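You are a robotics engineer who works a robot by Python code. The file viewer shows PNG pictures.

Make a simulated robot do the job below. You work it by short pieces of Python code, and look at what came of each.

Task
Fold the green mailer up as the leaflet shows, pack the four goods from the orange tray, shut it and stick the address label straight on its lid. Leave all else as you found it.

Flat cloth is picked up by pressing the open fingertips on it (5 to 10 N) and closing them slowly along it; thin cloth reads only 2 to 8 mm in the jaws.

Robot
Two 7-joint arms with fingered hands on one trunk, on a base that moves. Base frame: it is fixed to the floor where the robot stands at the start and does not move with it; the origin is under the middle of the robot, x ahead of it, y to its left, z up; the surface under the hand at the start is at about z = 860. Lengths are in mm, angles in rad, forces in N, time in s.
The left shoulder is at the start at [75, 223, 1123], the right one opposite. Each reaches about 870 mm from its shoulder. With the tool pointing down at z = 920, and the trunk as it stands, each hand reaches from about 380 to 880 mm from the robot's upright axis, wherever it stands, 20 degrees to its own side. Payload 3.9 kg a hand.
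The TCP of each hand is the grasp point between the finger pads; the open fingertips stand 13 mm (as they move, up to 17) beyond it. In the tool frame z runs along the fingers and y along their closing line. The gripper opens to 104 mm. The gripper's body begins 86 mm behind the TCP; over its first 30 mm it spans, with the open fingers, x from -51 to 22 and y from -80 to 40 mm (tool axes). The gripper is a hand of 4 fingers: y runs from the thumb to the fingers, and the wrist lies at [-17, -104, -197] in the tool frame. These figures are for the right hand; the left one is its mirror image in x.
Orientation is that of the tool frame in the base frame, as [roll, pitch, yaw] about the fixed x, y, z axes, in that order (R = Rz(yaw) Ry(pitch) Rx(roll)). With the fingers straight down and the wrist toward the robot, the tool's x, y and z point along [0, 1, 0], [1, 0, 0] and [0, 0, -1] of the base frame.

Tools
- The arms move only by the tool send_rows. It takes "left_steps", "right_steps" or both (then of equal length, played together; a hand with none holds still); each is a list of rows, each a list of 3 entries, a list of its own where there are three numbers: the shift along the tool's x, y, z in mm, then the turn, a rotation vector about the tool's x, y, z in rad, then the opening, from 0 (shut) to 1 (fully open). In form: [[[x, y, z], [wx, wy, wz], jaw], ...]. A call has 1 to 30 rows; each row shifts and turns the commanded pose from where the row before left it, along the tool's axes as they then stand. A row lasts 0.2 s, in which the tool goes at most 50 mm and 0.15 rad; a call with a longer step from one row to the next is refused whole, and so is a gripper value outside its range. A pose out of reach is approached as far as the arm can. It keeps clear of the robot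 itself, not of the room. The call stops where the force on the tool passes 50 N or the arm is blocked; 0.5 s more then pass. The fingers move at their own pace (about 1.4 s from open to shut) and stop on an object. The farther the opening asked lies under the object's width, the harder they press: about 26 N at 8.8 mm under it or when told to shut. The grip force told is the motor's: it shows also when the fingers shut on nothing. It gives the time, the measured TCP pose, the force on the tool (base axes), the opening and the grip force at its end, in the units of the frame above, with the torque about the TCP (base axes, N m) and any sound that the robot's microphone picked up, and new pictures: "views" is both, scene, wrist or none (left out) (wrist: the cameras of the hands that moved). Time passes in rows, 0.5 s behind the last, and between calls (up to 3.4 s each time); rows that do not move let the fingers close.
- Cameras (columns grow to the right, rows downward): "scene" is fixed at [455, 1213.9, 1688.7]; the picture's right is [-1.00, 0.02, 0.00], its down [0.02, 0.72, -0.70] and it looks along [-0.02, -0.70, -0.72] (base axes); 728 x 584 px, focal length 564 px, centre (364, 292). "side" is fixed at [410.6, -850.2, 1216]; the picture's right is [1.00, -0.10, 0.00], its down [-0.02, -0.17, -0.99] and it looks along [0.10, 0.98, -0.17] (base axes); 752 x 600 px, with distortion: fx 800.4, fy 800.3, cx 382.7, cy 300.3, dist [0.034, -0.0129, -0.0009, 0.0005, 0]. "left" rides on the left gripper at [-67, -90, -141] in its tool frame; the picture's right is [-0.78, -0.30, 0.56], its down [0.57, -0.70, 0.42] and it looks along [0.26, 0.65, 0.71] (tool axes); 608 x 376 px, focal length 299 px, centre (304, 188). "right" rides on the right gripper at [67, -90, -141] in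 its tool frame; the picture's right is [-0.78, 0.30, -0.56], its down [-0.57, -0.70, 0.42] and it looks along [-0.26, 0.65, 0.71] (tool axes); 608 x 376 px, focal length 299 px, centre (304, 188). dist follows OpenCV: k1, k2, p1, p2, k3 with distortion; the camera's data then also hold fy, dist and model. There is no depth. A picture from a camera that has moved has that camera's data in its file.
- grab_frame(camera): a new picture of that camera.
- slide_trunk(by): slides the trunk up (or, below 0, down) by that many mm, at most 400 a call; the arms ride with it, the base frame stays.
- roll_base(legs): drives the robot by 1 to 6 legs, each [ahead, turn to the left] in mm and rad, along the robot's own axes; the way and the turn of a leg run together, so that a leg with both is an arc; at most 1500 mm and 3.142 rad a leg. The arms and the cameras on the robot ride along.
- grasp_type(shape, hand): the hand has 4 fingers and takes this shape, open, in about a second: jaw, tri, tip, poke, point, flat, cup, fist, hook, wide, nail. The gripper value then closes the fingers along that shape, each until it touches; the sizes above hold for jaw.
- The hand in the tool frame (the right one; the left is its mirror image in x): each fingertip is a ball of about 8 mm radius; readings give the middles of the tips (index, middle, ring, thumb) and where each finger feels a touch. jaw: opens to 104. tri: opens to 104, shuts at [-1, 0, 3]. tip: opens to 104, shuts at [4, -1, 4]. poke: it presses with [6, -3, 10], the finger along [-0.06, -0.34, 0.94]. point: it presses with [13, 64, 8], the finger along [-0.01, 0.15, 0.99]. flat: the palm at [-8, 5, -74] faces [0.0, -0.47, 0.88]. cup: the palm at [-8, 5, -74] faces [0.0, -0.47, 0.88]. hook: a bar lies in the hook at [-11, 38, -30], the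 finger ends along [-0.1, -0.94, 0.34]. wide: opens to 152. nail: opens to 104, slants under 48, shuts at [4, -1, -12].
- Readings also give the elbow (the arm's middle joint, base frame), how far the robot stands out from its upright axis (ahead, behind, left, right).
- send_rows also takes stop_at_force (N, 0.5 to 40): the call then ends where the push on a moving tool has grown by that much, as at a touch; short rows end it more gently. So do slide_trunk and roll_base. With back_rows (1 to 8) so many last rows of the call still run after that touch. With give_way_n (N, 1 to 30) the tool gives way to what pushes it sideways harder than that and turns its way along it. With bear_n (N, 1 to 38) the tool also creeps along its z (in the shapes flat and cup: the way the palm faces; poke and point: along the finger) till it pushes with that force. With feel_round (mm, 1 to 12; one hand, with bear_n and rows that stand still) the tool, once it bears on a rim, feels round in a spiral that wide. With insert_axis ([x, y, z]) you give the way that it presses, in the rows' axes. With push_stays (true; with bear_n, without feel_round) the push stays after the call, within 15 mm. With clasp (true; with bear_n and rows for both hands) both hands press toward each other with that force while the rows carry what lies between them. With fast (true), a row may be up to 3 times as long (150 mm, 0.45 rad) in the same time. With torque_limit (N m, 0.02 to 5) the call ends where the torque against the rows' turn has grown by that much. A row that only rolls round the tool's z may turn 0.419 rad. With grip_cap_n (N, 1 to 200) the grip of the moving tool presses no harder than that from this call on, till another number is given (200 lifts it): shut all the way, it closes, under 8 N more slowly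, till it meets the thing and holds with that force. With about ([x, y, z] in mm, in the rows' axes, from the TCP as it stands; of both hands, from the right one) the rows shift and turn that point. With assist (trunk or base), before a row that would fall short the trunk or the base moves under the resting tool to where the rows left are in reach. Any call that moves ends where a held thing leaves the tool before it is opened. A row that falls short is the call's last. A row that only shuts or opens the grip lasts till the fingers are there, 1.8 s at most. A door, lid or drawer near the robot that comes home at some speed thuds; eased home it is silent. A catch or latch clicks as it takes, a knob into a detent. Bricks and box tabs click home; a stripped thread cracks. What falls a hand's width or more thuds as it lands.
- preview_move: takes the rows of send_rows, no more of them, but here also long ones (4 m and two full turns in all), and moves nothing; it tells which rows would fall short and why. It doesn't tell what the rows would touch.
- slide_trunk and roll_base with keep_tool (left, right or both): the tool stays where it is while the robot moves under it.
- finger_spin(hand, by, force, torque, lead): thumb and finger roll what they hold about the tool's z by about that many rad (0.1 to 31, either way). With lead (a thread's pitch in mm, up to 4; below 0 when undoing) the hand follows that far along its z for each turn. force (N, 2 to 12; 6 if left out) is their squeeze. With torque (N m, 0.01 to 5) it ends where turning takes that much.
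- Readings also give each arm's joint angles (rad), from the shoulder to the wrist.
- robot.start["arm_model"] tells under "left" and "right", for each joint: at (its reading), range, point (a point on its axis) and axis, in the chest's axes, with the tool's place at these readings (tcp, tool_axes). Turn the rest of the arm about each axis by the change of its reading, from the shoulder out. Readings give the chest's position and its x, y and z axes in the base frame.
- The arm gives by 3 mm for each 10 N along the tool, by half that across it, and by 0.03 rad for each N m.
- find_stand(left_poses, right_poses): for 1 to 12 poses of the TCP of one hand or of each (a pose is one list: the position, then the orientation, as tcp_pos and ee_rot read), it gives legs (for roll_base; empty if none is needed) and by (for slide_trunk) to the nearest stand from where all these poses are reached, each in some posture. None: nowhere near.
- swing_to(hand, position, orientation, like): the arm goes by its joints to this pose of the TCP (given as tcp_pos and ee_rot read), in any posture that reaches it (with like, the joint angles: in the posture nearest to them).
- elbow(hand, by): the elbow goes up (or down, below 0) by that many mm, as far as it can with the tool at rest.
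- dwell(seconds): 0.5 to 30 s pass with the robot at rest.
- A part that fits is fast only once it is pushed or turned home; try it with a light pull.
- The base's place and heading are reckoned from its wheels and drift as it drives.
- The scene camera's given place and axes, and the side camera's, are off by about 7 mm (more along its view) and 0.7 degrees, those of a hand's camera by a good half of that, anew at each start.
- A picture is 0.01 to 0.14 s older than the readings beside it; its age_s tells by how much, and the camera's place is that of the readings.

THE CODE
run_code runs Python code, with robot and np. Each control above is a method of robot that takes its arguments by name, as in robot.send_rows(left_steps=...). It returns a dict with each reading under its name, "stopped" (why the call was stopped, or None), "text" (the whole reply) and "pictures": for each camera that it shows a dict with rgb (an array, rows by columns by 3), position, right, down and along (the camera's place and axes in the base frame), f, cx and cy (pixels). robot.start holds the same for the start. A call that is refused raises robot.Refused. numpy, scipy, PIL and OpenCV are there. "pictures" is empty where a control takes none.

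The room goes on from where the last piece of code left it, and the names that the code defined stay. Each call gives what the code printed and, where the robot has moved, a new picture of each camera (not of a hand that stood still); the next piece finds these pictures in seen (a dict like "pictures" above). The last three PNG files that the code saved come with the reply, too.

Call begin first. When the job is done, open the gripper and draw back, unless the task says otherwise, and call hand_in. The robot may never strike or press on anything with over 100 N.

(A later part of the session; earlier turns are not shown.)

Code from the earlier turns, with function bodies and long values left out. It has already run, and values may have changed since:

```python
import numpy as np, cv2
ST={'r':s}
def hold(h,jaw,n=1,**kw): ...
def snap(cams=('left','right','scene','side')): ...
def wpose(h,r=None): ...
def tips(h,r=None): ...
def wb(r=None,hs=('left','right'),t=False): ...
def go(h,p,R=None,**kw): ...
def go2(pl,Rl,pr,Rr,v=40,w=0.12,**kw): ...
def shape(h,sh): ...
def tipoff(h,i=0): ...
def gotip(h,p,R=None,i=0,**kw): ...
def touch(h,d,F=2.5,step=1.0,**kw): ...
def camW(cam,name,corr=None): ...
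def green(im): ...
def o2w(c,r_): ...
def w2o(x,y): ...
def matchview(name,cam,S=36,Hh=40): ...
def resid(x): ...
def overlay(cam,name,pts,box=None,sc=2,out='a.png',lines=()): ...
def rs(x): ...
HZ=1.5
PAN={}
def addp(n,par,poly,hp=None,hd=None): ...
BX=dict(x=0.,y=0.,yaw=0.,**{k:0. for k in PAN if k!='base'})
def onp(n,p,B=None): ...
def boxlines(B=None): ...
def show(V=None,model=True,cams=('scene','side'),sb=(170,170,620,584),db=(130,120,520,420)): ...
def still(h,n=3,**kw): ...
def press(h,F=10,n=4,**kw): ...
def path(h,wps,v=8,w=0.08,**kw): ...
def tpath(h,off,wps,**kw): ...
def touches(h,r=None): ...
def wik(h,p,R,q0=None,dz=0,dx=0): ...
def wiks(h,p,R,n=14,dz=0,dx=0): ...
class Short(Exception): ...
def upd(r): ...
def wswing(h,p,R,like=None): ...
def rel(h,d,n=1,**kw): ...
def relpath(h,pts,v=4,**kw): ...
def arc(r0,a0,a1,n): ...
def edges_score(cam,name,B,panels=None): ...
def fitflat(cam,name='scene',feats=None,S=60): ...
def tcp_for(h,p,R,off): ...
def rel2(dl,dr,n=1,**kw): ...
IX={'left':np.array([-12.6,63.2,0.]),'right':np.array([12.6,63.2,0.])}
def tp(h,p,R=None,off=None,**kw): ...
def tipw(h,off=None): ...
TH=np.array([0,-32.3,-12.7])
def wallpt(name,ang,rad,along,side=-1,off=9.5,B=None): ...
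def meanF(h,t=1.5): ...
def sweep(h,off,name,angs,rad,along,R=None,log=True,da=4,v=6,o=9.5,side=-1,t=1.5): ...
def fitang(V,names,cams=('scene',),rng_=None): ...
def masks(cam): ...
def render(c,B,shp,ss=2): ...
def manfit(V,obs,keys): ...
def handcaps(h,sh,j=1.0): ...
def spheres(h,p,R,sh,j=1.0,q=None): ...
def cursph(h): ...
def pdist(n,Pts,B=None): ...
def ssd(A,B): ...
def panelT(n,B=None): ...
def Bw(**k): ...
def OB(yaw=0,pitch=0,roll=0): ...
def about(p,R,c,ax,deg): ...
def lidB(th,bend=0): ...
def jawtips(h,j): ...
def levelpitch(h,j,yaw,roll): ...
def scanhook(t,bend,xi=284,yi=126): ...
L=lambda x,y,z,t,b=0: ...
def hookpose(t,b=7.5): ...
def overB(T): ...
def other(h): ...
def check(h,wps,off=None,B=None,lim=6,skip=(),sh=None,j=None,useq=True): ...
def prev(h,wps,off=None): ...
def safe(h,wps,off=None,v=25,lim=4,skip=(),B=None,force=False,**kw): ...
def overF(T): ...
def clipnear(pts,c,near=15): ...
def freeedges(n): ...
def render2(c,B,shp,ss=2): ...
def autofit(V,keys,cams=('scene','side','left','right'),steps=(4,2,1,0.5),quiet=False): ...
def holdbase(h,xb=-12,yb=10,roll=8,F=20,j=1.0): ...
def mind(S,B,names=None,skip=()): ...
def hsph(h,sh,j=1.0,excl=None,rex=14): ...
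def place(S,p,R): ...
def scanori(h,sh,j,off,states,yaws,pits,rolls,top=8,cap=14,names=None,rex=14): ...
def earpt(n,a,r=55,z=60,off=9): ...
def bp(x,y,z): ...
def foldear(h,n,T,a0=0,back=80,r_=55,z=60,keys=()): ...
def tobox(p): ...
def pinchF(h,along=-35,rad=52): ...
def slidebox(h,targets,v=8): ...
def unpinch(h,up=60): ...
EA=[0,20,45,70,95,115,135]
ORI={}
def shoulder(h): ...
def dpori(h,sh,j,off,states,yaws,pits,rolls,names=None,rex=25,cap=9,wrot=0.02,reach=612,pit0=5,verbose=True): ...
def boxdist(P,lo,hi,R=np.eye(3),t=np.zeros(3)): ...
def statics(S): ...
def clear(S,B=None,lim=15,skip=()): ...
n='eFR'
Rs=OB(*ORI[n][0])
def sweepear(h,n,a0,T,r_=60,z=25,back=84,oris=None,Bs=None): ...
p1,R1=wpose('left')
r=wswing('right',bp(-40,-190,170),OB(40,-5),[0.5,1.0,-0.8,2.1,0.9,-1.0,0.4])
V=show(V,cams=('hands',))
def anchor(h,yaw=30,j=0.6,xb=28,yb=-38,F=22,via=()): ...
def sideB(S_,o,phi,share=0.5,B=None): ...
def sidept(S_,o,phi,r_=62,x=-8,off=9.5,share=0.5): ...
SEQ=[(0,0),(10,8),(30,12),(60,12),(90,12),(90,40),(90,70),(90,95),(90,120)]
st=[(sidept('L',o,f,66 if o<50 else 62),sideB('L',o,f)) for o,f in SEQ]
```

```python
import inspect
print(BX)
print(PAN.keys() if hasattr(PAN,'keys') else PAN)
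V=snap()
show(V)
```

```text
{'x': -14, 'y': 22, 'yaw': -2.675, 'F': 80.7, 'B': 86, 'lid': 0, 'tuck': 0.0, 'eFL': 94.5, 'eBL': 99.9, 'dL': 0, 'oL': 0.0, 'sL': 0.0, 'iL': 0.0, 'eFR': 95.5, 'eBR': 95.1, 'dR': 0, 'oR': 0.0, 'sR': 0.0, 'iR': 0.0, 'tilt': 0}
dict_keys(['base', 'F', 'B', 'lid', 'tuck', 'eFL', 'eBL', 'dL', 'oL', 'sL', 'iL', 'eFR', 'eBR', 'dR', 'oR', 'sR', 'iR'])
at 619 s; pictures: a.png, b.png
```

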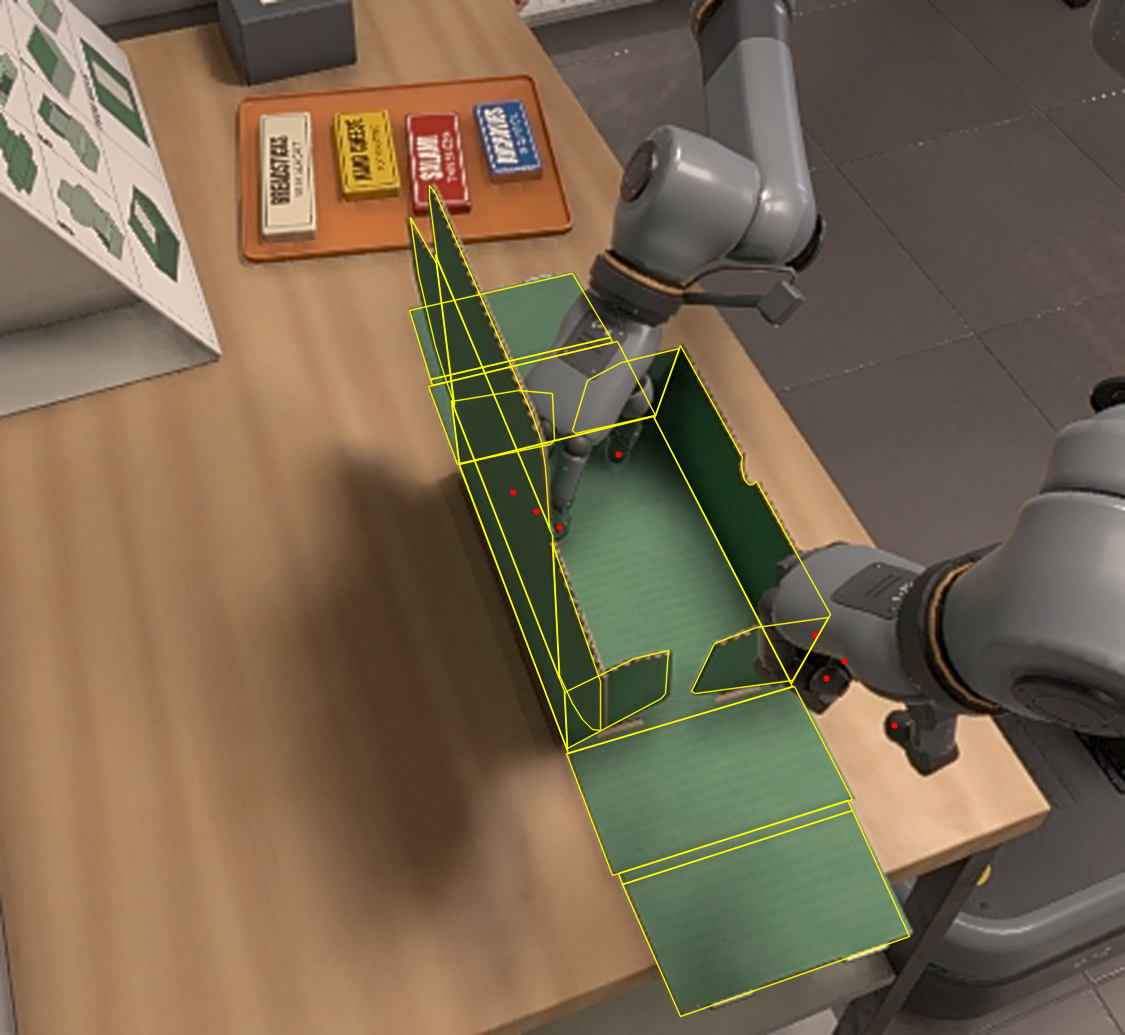

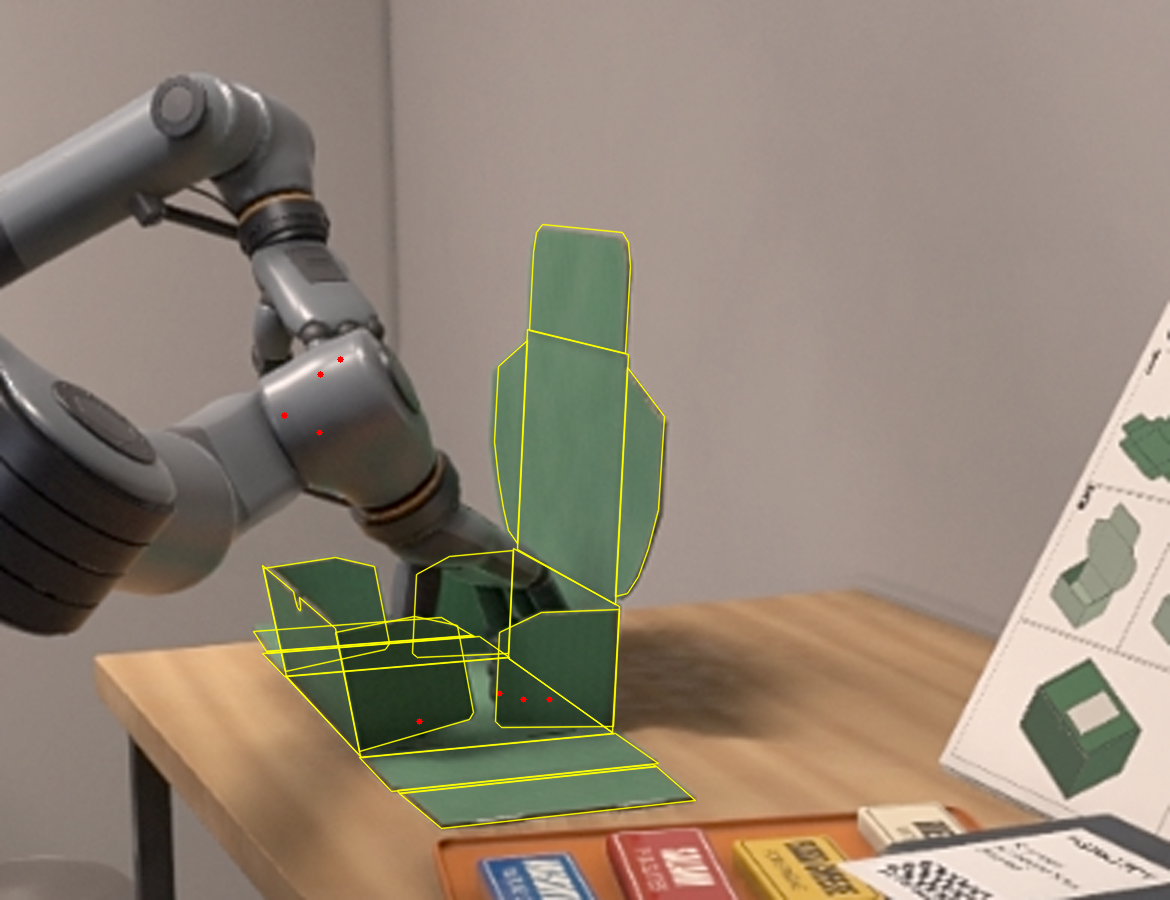

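```python
print(SEQ, ORI['L'])
for (o,f),ori in zip(SEQ,ORI['L']):
    pt=sidept('L',o,f,66 if o<50 else 62)
    print(o,f,np.round(pt,1),ori, {k:round(v,1) for k,v in sideB('L',o,f).items() if k in('oL','sL','iL')})
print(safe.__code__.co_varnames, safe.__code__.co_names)
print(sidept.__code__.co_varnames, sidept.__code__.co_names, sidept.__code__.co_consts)
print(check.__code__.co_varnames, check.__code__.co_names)
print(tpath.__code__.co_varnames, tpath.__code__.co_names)
print(ST['r'].keys())
print(ST['r']['text'][:1500])
```

```text
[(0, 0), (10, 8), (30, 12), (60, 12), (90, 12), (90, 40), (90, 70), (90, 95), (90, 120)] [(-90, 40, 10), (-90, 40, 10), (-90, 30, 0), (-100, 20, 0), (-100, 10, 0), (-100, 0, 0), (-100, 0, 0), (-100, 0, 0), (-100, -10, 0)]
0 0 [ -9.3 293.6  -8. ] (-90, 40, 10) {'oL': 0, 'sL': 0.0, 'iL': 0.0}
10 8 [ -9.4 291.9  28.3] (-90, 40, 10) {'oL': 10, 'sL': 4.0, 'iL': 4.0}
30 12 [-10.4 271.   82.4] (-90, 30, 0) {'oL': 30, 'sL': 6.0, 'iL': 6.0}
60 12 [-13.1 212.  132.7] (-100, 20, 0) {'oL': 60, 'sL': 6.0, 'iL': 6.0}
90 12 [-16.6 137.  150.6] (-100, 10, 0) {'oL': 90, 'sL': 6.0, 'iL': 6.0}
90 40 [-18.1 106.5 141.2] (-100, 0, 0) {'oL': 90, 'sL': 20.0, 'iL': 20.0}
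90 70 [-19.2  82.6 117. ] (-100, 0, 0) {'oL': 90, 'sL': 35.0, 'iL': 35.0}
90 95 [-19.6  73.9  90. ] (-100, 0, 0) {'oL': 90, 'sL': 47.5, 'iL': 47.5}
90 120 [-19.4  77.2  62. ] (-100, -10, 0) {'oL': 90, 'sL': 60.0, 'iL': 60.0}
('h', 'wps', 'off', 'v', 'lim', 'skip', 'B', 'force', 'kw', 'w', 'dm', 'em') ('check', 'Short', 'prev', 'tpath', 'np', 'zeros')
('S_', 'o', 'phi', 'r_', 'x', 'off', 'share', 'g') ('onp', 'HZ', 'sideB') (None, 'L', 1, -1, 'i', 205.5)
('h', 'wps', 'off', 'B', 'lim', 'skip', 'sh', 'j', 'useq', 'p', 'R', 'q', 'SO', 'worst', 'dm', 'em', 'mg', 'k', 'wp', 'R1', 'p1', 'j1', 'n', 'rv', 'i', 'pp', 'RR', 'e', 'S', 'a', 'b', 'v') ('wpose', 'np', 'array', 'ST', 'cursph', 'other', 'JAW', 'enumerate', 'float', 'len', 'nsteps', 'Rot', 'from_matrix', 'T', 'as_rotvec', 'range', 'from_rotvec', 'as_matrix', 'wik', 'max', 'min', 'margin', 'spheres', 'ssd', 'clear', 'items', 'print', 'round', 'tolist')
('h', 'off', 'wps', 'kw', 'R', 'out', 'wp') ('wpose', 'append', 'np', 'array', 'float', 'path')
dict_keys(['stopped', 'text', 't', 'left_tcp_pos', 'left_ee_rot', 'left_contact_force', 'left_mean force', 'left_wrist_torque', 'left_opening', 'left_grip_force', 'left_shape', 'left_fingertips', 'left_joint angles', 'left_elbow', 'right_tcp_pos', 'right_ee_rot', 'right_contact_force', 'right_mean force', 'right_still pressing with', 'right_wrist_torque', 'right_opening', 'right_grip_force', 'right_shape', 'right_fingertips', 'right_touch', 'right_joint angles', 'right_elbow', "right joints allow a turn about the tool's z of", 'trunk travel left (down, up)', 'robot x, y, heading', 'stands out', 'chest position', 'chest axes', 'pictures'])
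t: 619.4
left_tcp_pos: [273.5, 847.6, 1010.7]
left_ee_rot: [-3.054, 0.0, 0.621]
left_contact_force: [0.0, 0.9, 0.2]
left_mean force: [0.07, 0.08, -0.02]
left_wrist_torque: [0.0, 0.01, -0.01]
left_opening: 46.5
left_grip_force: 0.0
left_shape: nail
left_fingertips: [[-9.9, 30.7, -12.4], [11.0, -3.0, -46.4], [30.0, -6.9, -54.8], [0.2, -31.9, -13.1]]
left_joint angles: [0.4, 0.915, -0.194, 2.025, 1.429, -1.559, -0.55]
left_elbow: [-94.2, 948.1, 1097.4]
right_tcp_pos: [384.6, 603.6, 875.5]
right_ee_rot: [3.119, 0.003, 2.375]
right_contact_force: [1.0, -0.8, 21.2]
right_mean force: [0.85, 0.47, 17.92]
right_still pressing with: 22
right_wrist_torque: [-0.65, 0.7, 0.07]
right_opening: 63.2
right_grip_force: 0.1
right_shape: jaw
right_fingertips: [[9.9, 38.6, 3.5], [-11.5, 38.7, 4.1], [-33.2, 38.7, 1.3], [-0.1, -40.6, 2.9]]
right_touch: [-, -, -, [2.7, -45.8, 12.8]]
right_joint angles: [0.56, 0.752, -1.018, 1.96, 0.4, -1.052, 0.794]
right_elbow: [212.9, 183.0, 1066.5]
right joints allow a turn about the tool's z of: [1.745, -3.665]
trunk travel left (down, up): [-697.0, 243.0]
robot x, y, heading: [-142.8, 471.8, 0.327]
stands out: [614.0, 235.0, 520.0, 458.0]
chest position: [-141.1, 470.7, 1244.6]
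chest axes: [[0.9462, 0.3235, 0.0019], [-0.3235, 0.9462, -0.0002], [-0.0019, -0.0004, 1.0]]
at 619 s; pictures: none, as the robot has not moved
```

```python
R0=OB(-90,40,10)
wps=[(np.array([-20,300,120.]),OB(-85,15,5)),(np.array([-9,335,40.]),R0),(np.array([-9,335,-13.]),R0),(np.array([-9.3,294,-13.]),R0)]
print(check('left',wps,TH,lim=8))
print(prev('left',wps,TH))
import dis
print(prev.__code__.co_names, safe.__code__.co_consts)
```

```text
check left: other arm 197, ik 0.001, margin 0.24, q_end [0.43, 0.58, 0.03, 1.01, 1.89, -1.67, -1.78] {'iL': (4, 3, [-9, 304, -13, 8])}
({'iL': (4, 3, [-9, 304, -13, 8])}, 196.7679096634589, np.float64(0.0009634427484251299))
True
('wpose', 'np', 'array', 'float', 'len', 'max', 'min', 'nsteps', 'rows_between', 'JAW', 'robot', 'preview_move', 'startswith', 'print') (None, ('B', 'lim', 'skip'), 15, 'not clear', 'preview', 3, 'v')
at 619 s; pictures: scene, side
```

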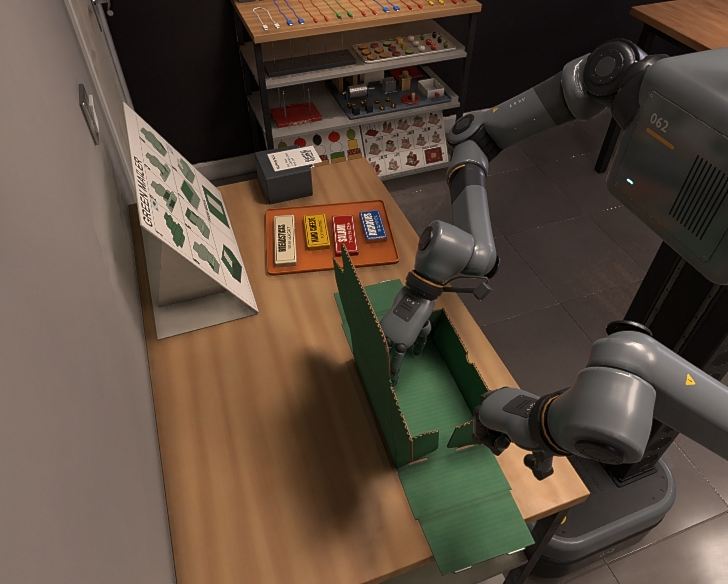

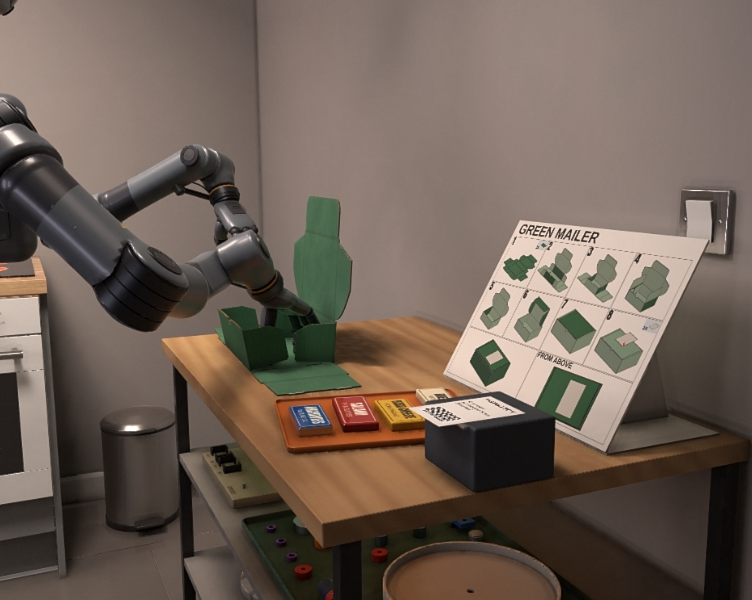

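```python
r=safe('left',wps[:3],TH,v=20)
wb()
r=tpath('left',TH,[wps[3]],v=8,stop_at_force=3)
wb(t=True)
print(tipw('left',TH))
V=snap(); show(V,cams=('scene','side','hands'))
```

```text
check left: other arm 197, ik 0.000, margin 0.24, q_end [0.52, 0.63, 0.05, 0.81, 1.88, -1.76, -1.87] {}
 l: p=[-7.0, 302.8, -4.0] ypr=[-92.7, 39.8, 9.8] F=[0.1, -0.0, -0.3] op=46.5 g=0.1 q=[0.53, 0.62, 0.06, 0.8, 1.86, -1.77, -1.87]
 r: p=[-16.9, -43.9, 16.6] ypr=[28.1, 1.3, -0.2] F=[-2.0, -2.3, 22.5] op=63.6 g=0.0 q=[0.56, 0.75, -1.02, 1.96, 0.4, -1.05, 0.79]
   | right_touch: [-, -, -, [3.9, -44.8, 11.8]]
 l: p=[-9.3, 261.8, 0.4] ypr=[-92.5, 40.1, 10.1] F=[-0.9, -0.0, 0.6] op=46.5 g=0.1 q=[0.42, 0.57, 0.06, 1.03, 1.87, -1.68, -1.76]
    tips [[-22.0, 245.6, 28.2], [-5.3, 294.6, 34.9], [12.4, 304.3, 41.3], [-10.0, 294.6, -10.3]]
 r: p=[-17.0, -44.0, 16.6] ypr=[28.1, 1.3, -0.2] F=[0.0, -0.5, 21.1] op=63.6 g=0.0 q=[0.56, 0.75, -1.02, 1.96, 0.4, -1.05, 0.79]
    tips [[12.5, -17.0, 13.9], [22.6, -35.9, 13.4], [32.8, -55.0, 16.3], [-52.0, -63.6, 12.8]]
   | right_touch: [-, -, -, [4.1, -45.2, 11.5]]
[-10.15359041 294.62131537 -10.84088883]
at 626 s; pictures: scene, left, side, a.png, b.png, c.png
```

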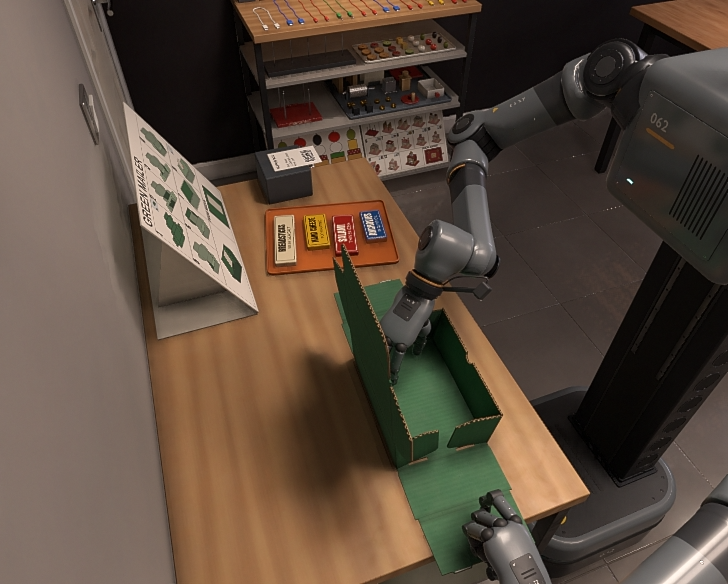

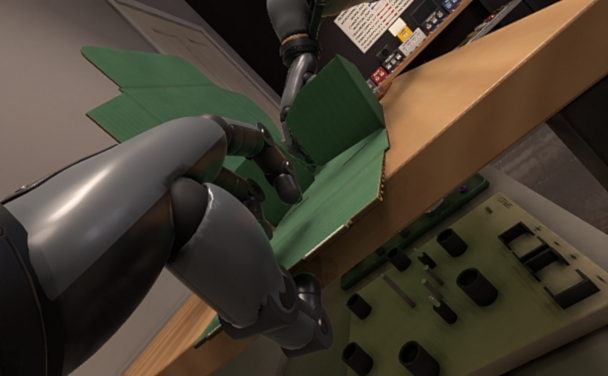

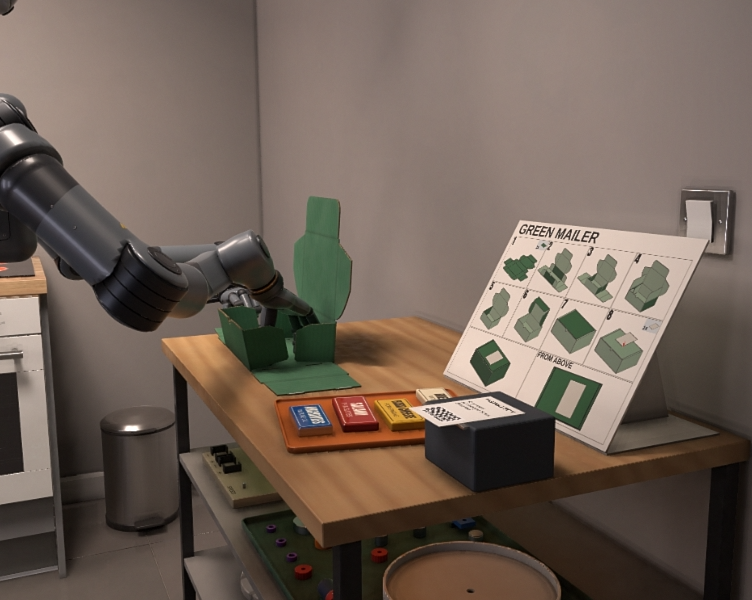

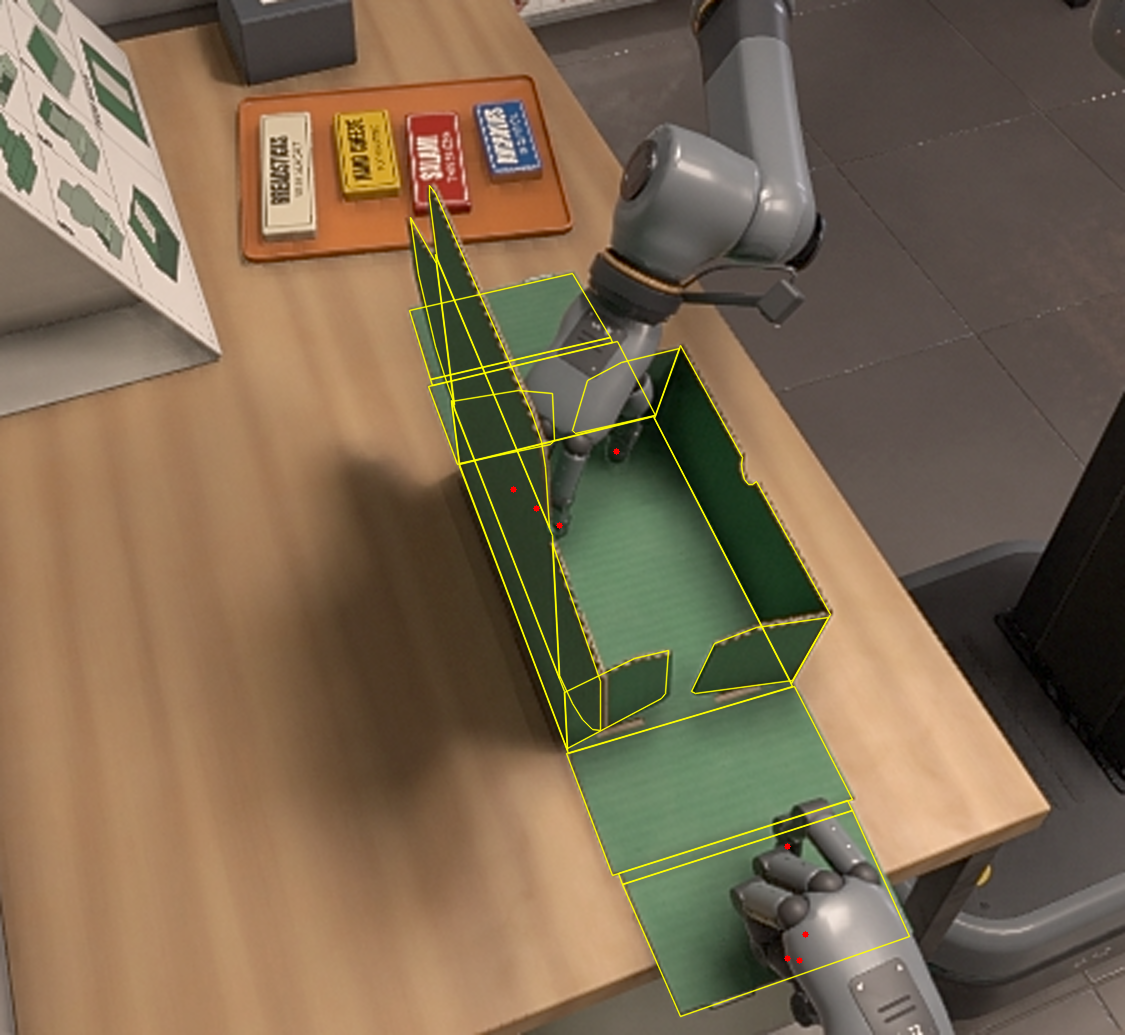

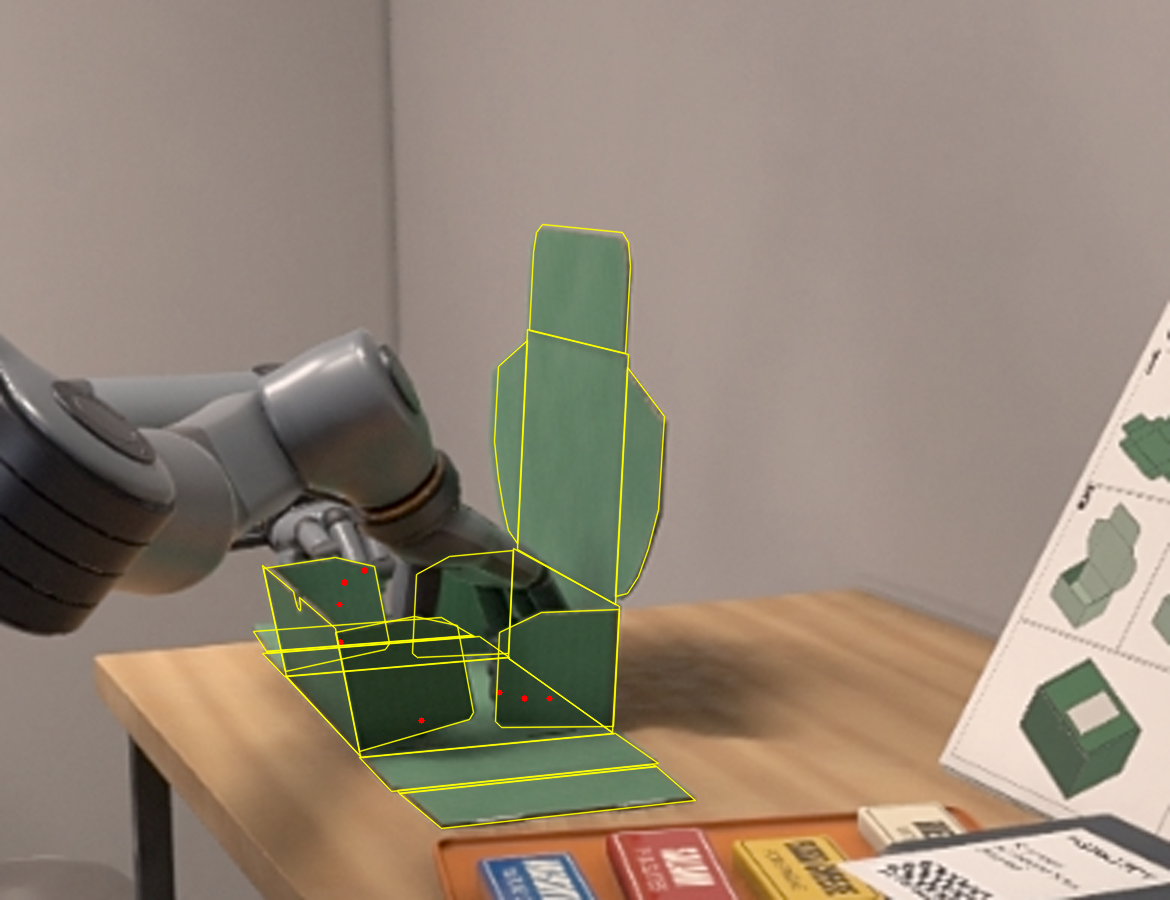

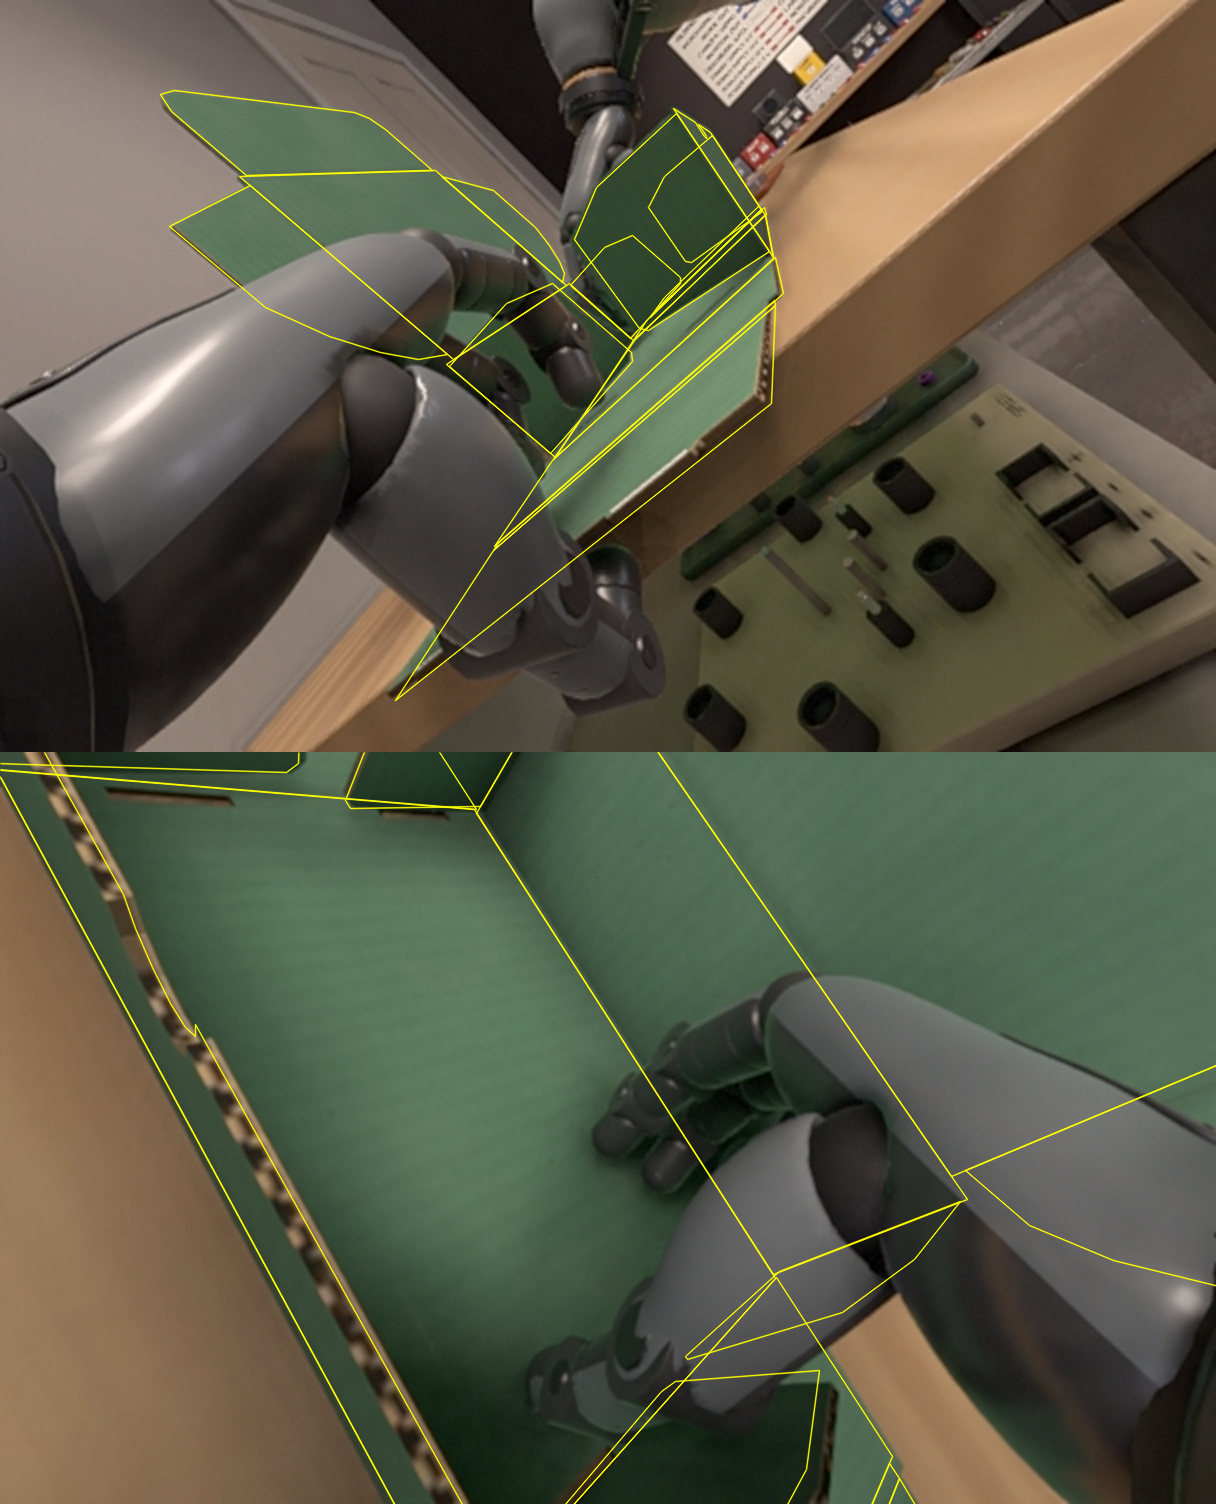

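```python
def interp_states(seq, ori, i0, i1, n=3):
    out=[]
    for i in range(i0,i1):
        for k in range(1,n+1):
            t=k/n
            s=np.array(seq[i])*(1-t)+np.array(seq[i+1])*t
            o=np.array(ori[i])*(1-t)+np.array(ori[i+1])*t
            out.append((s,o))
    return out
SEQ3=[(0,0,66),(10,8,66),(30,12,65),(60,12,62),(85,12,62)]
OR3=ORI['L'][:5]
st=interp_states(SEQ3,OR3,0,2,2)
wps=[(sidept('L',*s),OB(*o)) for s,o in st]
r=tpath('left',TH,wps,v=8,stop_at_force=5)
wb(t=True)
st=interp_states(SEQ3,OR3,2,3,3)
wps=[(sidept('L',*s),OB(*o)) for s,o in st]
if not r['stopped']:
    r=tpath('left',TH,wps,v=8,stop_at_force=5)
    wb(t=True)
BX.update(sideB('L',60,12))
V=snap(); show(V,cams=('scene','side','hands'))
```

```text
l: p=[-11.9, 236.6, 86.9] ypr=[-92.5, 30.0, -0.1] F=[0.6, 0.8, -1.0] op=45.9 g=0.1 q=[0.46, 0.68, -0.04, 1.36, 1.86, -1.7, -1.35]
    tips [[-22.7, 216.7, 113.0], [0.3, 261.9, 125.6], [19.6, 268.6, 130.8], [-11.8, 270.9, 81.8]]
 r: p=[-17.2, -43.9, 16.4] ypr=[28.1, 1.3, -0.2] F=[-1.1, -1.5, 20.6] op=62.3 g=0.1 q=[0.56, 0.75, -1.02, 1.96, 0.4, -1.05, 0.79]
    tips [[12.3, -17.0, 13.7], [22.4, -35.8, 13.2], [32.6, -55.0, 16.1], [-52.2, -63.5, 12.6]]
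   | left_touch: [-, -, -, [-1.1, -24.3, -14.7]]
   | right_touch: [-, -, -, [4.0, -44.9, 11.5]]
 l: p=[-22.3, 176.1, 131.8] ypr=[-103.0, 20.1, 0.2] F=[-0.5, 0.3, 0.0] op=45.9 g=0.0 q=[0.56, 0.67, -0.16, 1.55, 1.79, -1.74, -1.2]
    tips [[-37.5, 154.3, 153.9], [-7.6, 191.9, 174.4], [12.4, 194.1, 181.0], [-14.0, 209.8, 133.3]]
 r: p=[-17.1, -43.9, 16.6] ypr=[28.1, 1.3, -0.2] F=[-0.3, -2.1, 20.6] op=63.6 g=0.0 q=[0.56, 0.75, -1.02, 1.96, 0.4, -1.05, 0.79]
    tips [[12.4, -17.0, 13.9], [22.5, -35.8, 13.4], [32.7, -55.0, 16.3], [-52.1, -63.5, 12.8]]
   | left_touch: [-, -, -, [1.3, -24.2, -12.2]]
   | right_touch: [-, -, -, [4.4, -44.0, 12.2]]
at 633 s; pictures: scene, left, side, a.png, b.png, c.png
```

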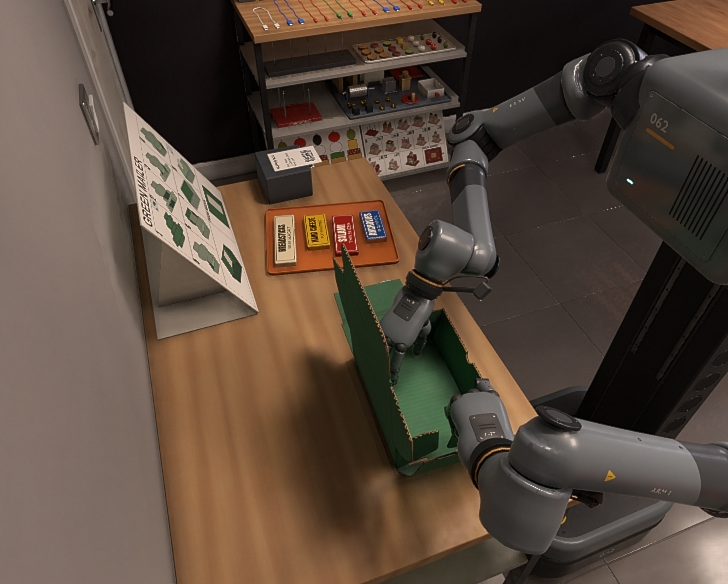

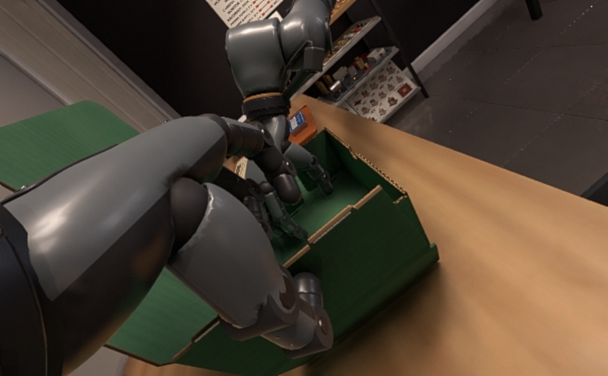

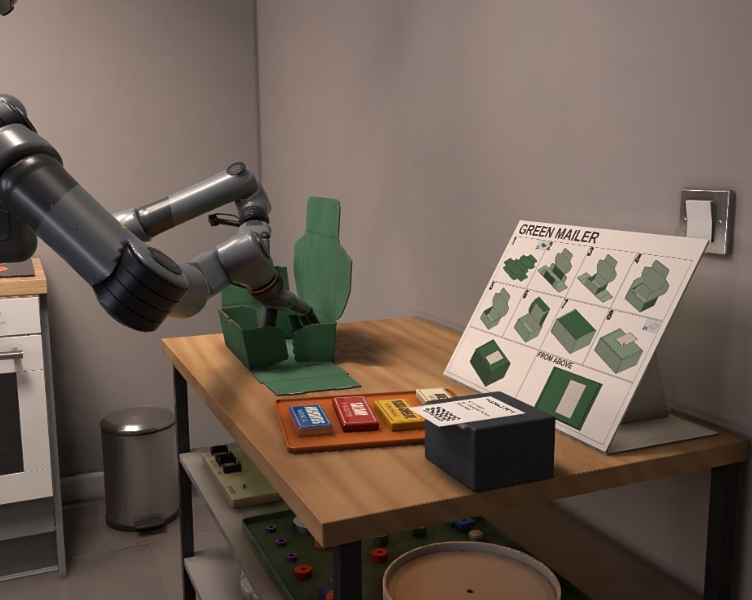

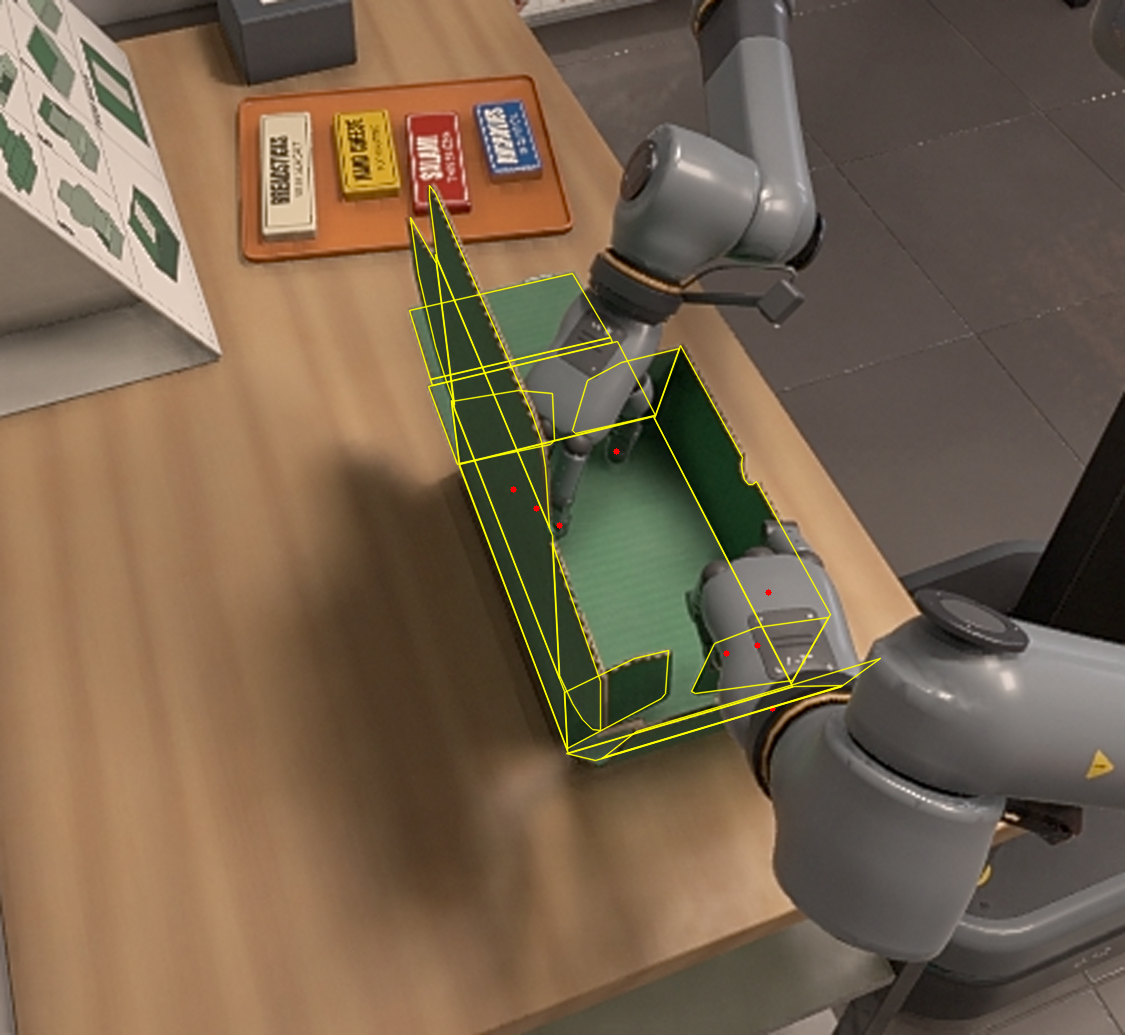

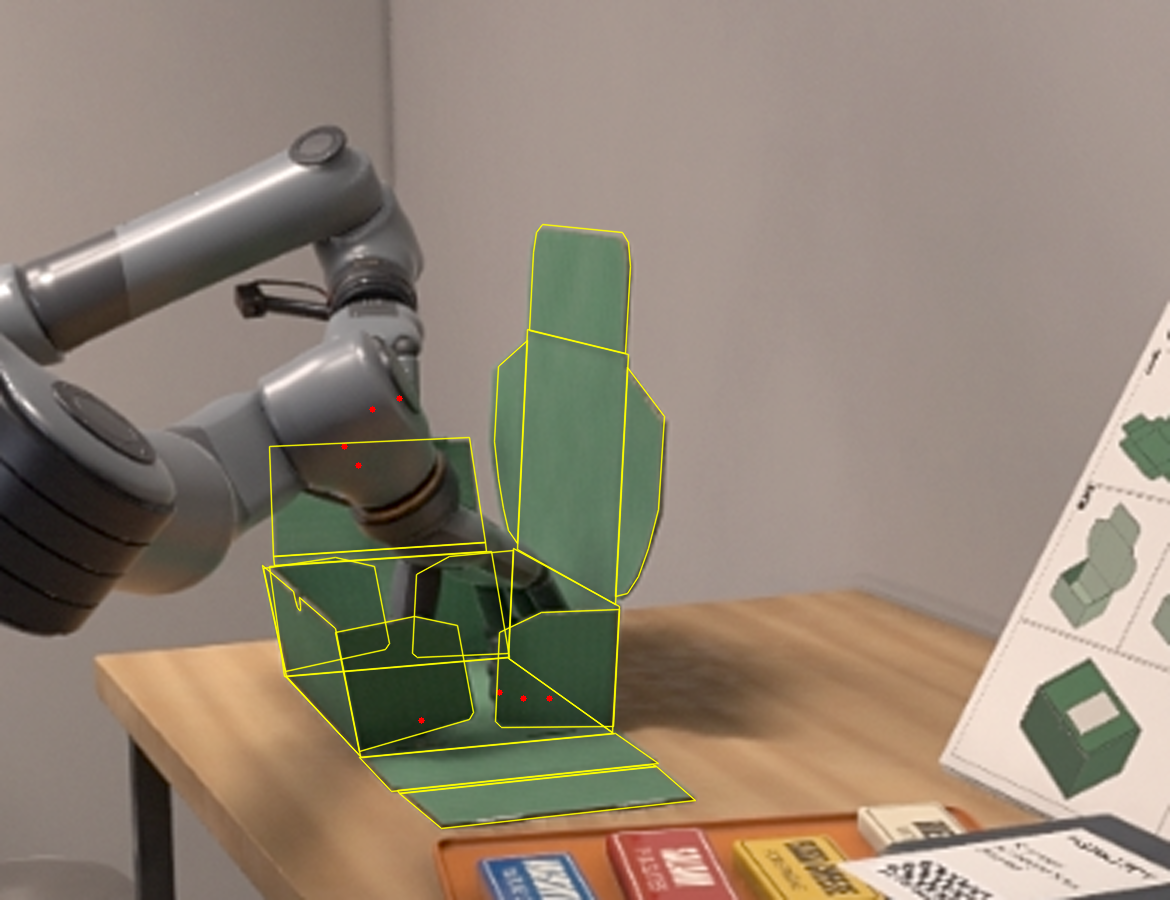

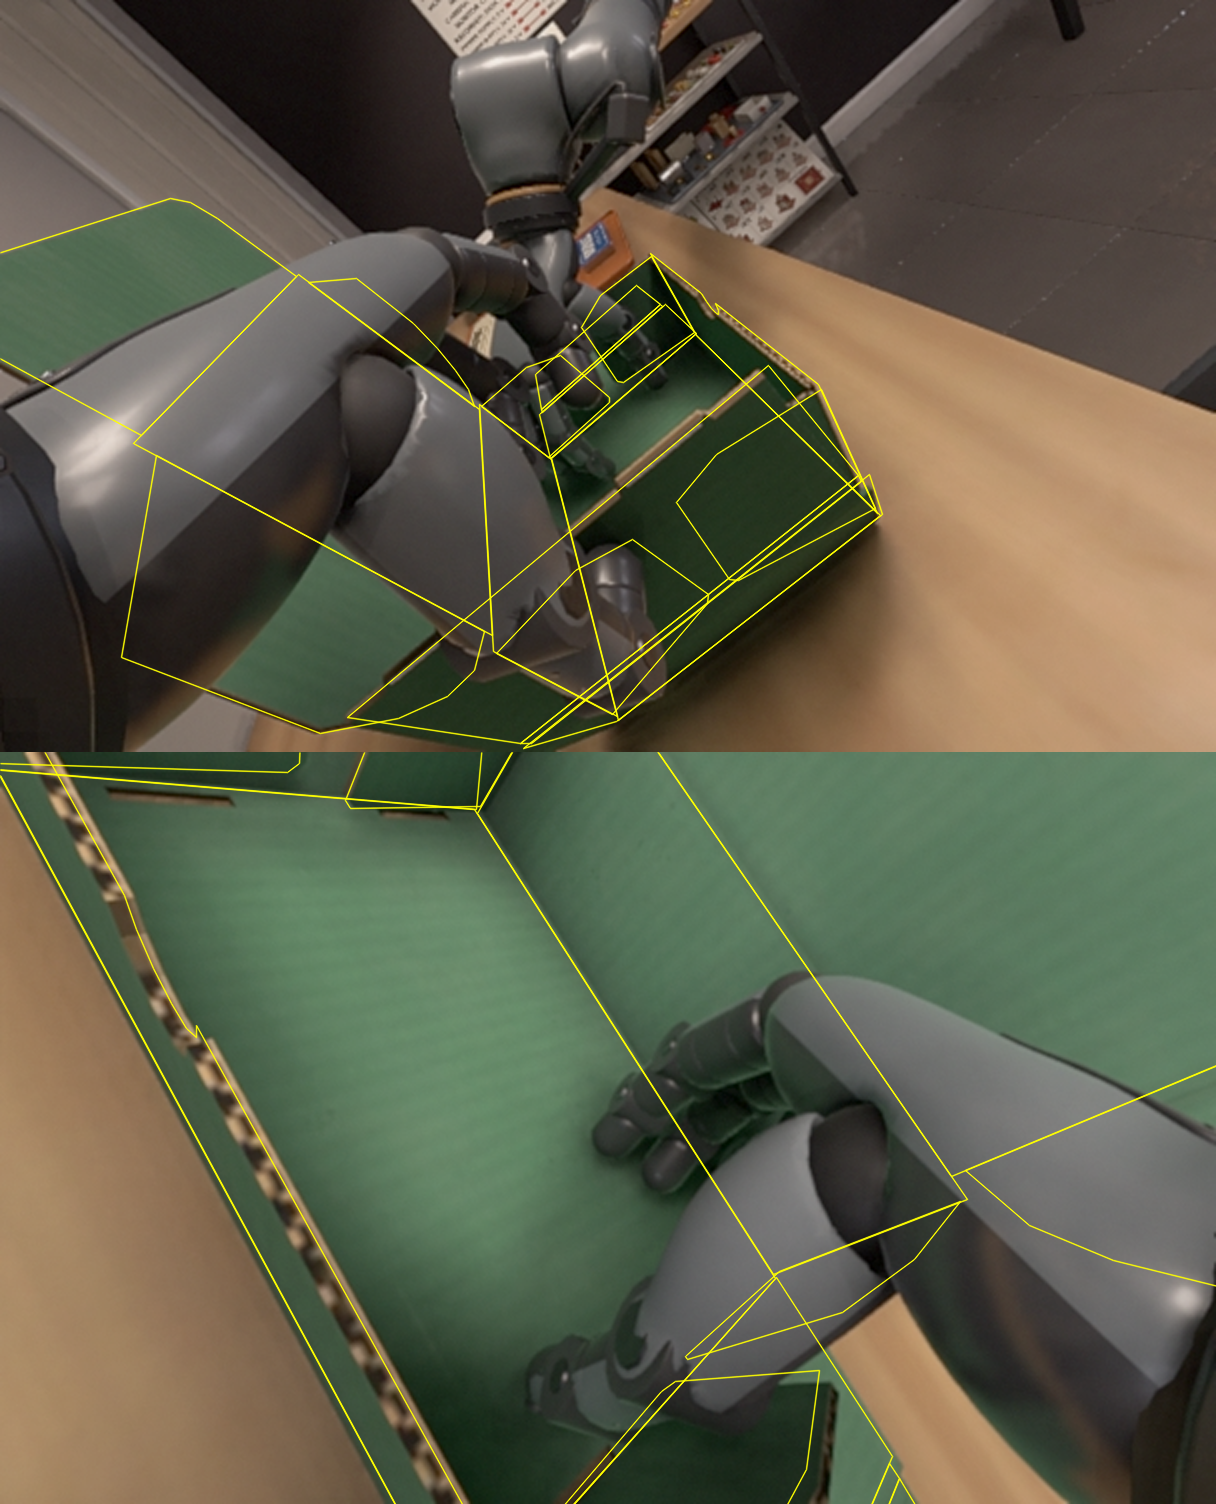

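```python
SEQ4=[(60,12,62),(90,12,62),(90,40,62),(90,70,62),(90,95,62),(90,120,62)]
OR4=ORI['L'][3:]
def runside(h,S_,seq,ori,i0,i1,n=3,F=6,v=6):
    st=interp_states(seq,ori,i0,i1,n)
    wps=[(sidept(S_,*s),OB(*o)) for s,o in st]
    r=tpath(h,TH,wps,v=v,stop_at_force=F)
    print('stopped',r['stopped'],[l for l in r['text'].split('\n') if 'sound' in l.lower() or 'heard' in l.lower()])
    r2=still(h,3)
    wb(t=True); print('meanF',meanF(h))
    return r
r=runside('left','L',SEQ4,OR4,0,1)
r=runside('left','L',SEQ4,OR4,1,2)
BX.update(sideB('L',90,40))
V=snap(); show(V,cams=('scene','side','hands'))
```

```text
stopped None []
 l: p=[-23.1, 105.6, 142.3] ypr=[-102.5, 10.2, 0.1] F=[-0.2, 1.0, 0.1] op=46.9 g=0.1 q=[0.64, 0.62, -0.32, 1.71, 1.62, -1.65, -0.99]
    tips [[-38.9, 80.3, 159.9], [-10.1, 114.1, 187.5], [9.6, 115.2, 195.1], [-16.7, 139.8, 148.7]]
 r: p=[-17.2, -44.0, 16.3] ypr=[28.1, 1.3, -0.2] F=[-0.1, -1.6, 20.5] op=62.0 g=0.0 q=[0.56, 0.75, -1.02, 1.96, 0.4, -1.05, 0.79]
    tips [[12.2, -17.1, 13.6], [22.4, -35.9, 13.1], [32.6, -55.1, 16.0], [-52.3, -63.6, 12.5]]
   | left_mean force: [-0.54, 0.77, 0.39]
   | left_touch: [-, -, -, [4.7, -26.9, -5.2]]
   | right_mean force: [0.33, -2.4, 20.87]
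   | right_touch: [-, -, -, [3.6, -44.8, 12.2]]
meanF [-0.22708806  0.74868619  0.31      ]
stopped None []
 l: p=[-26.4, 74.9, 130.3] ypr=[-103.0, -0.1, -0.3] F=[0.2, 1.4, 1.1] op=46.6 g=0.0 q=[0.71, 0.59, -0.47, 1.74, 1.47, -1.64, -0.88]
    tips [[-42.8, 47.2, 142.7], [-14.8, 75.3, 176.6], [4.7, 74.8, 185.0], [-20.3, 106.3, 143.4]]
 r: p=[-17.3, -43.9, 16.4] ypr=[28.1, 1.3, -0.2] F=[-0.4, -2.3, 21.0] op=62.3 g=0.0 q=[0.56, 0.75, -1.02, 1.96, 0.4, -1.05, 0.79]
    tips [[12.2, -16.9, 13.7], [22.3, -35.8, 13.2], [32.5, -54.9, 16.1], [-52.3, -63.5, 12.6]]
   | left_mean force: [-0.25, 1.33, 0.6]
   | left_touch: [-, -, -, [4.0, -25.6, -5.3]]
   | right_mean force: [0.58, -2.3, 21.1]
   | right_touch: [-, -, -, [4.4, -45.4, 11.7]]
meanF [0.33434229 1.17435737 1.26      ]
at 643 s; pictures: scene, left, side, a.png, b.png, c.png
```

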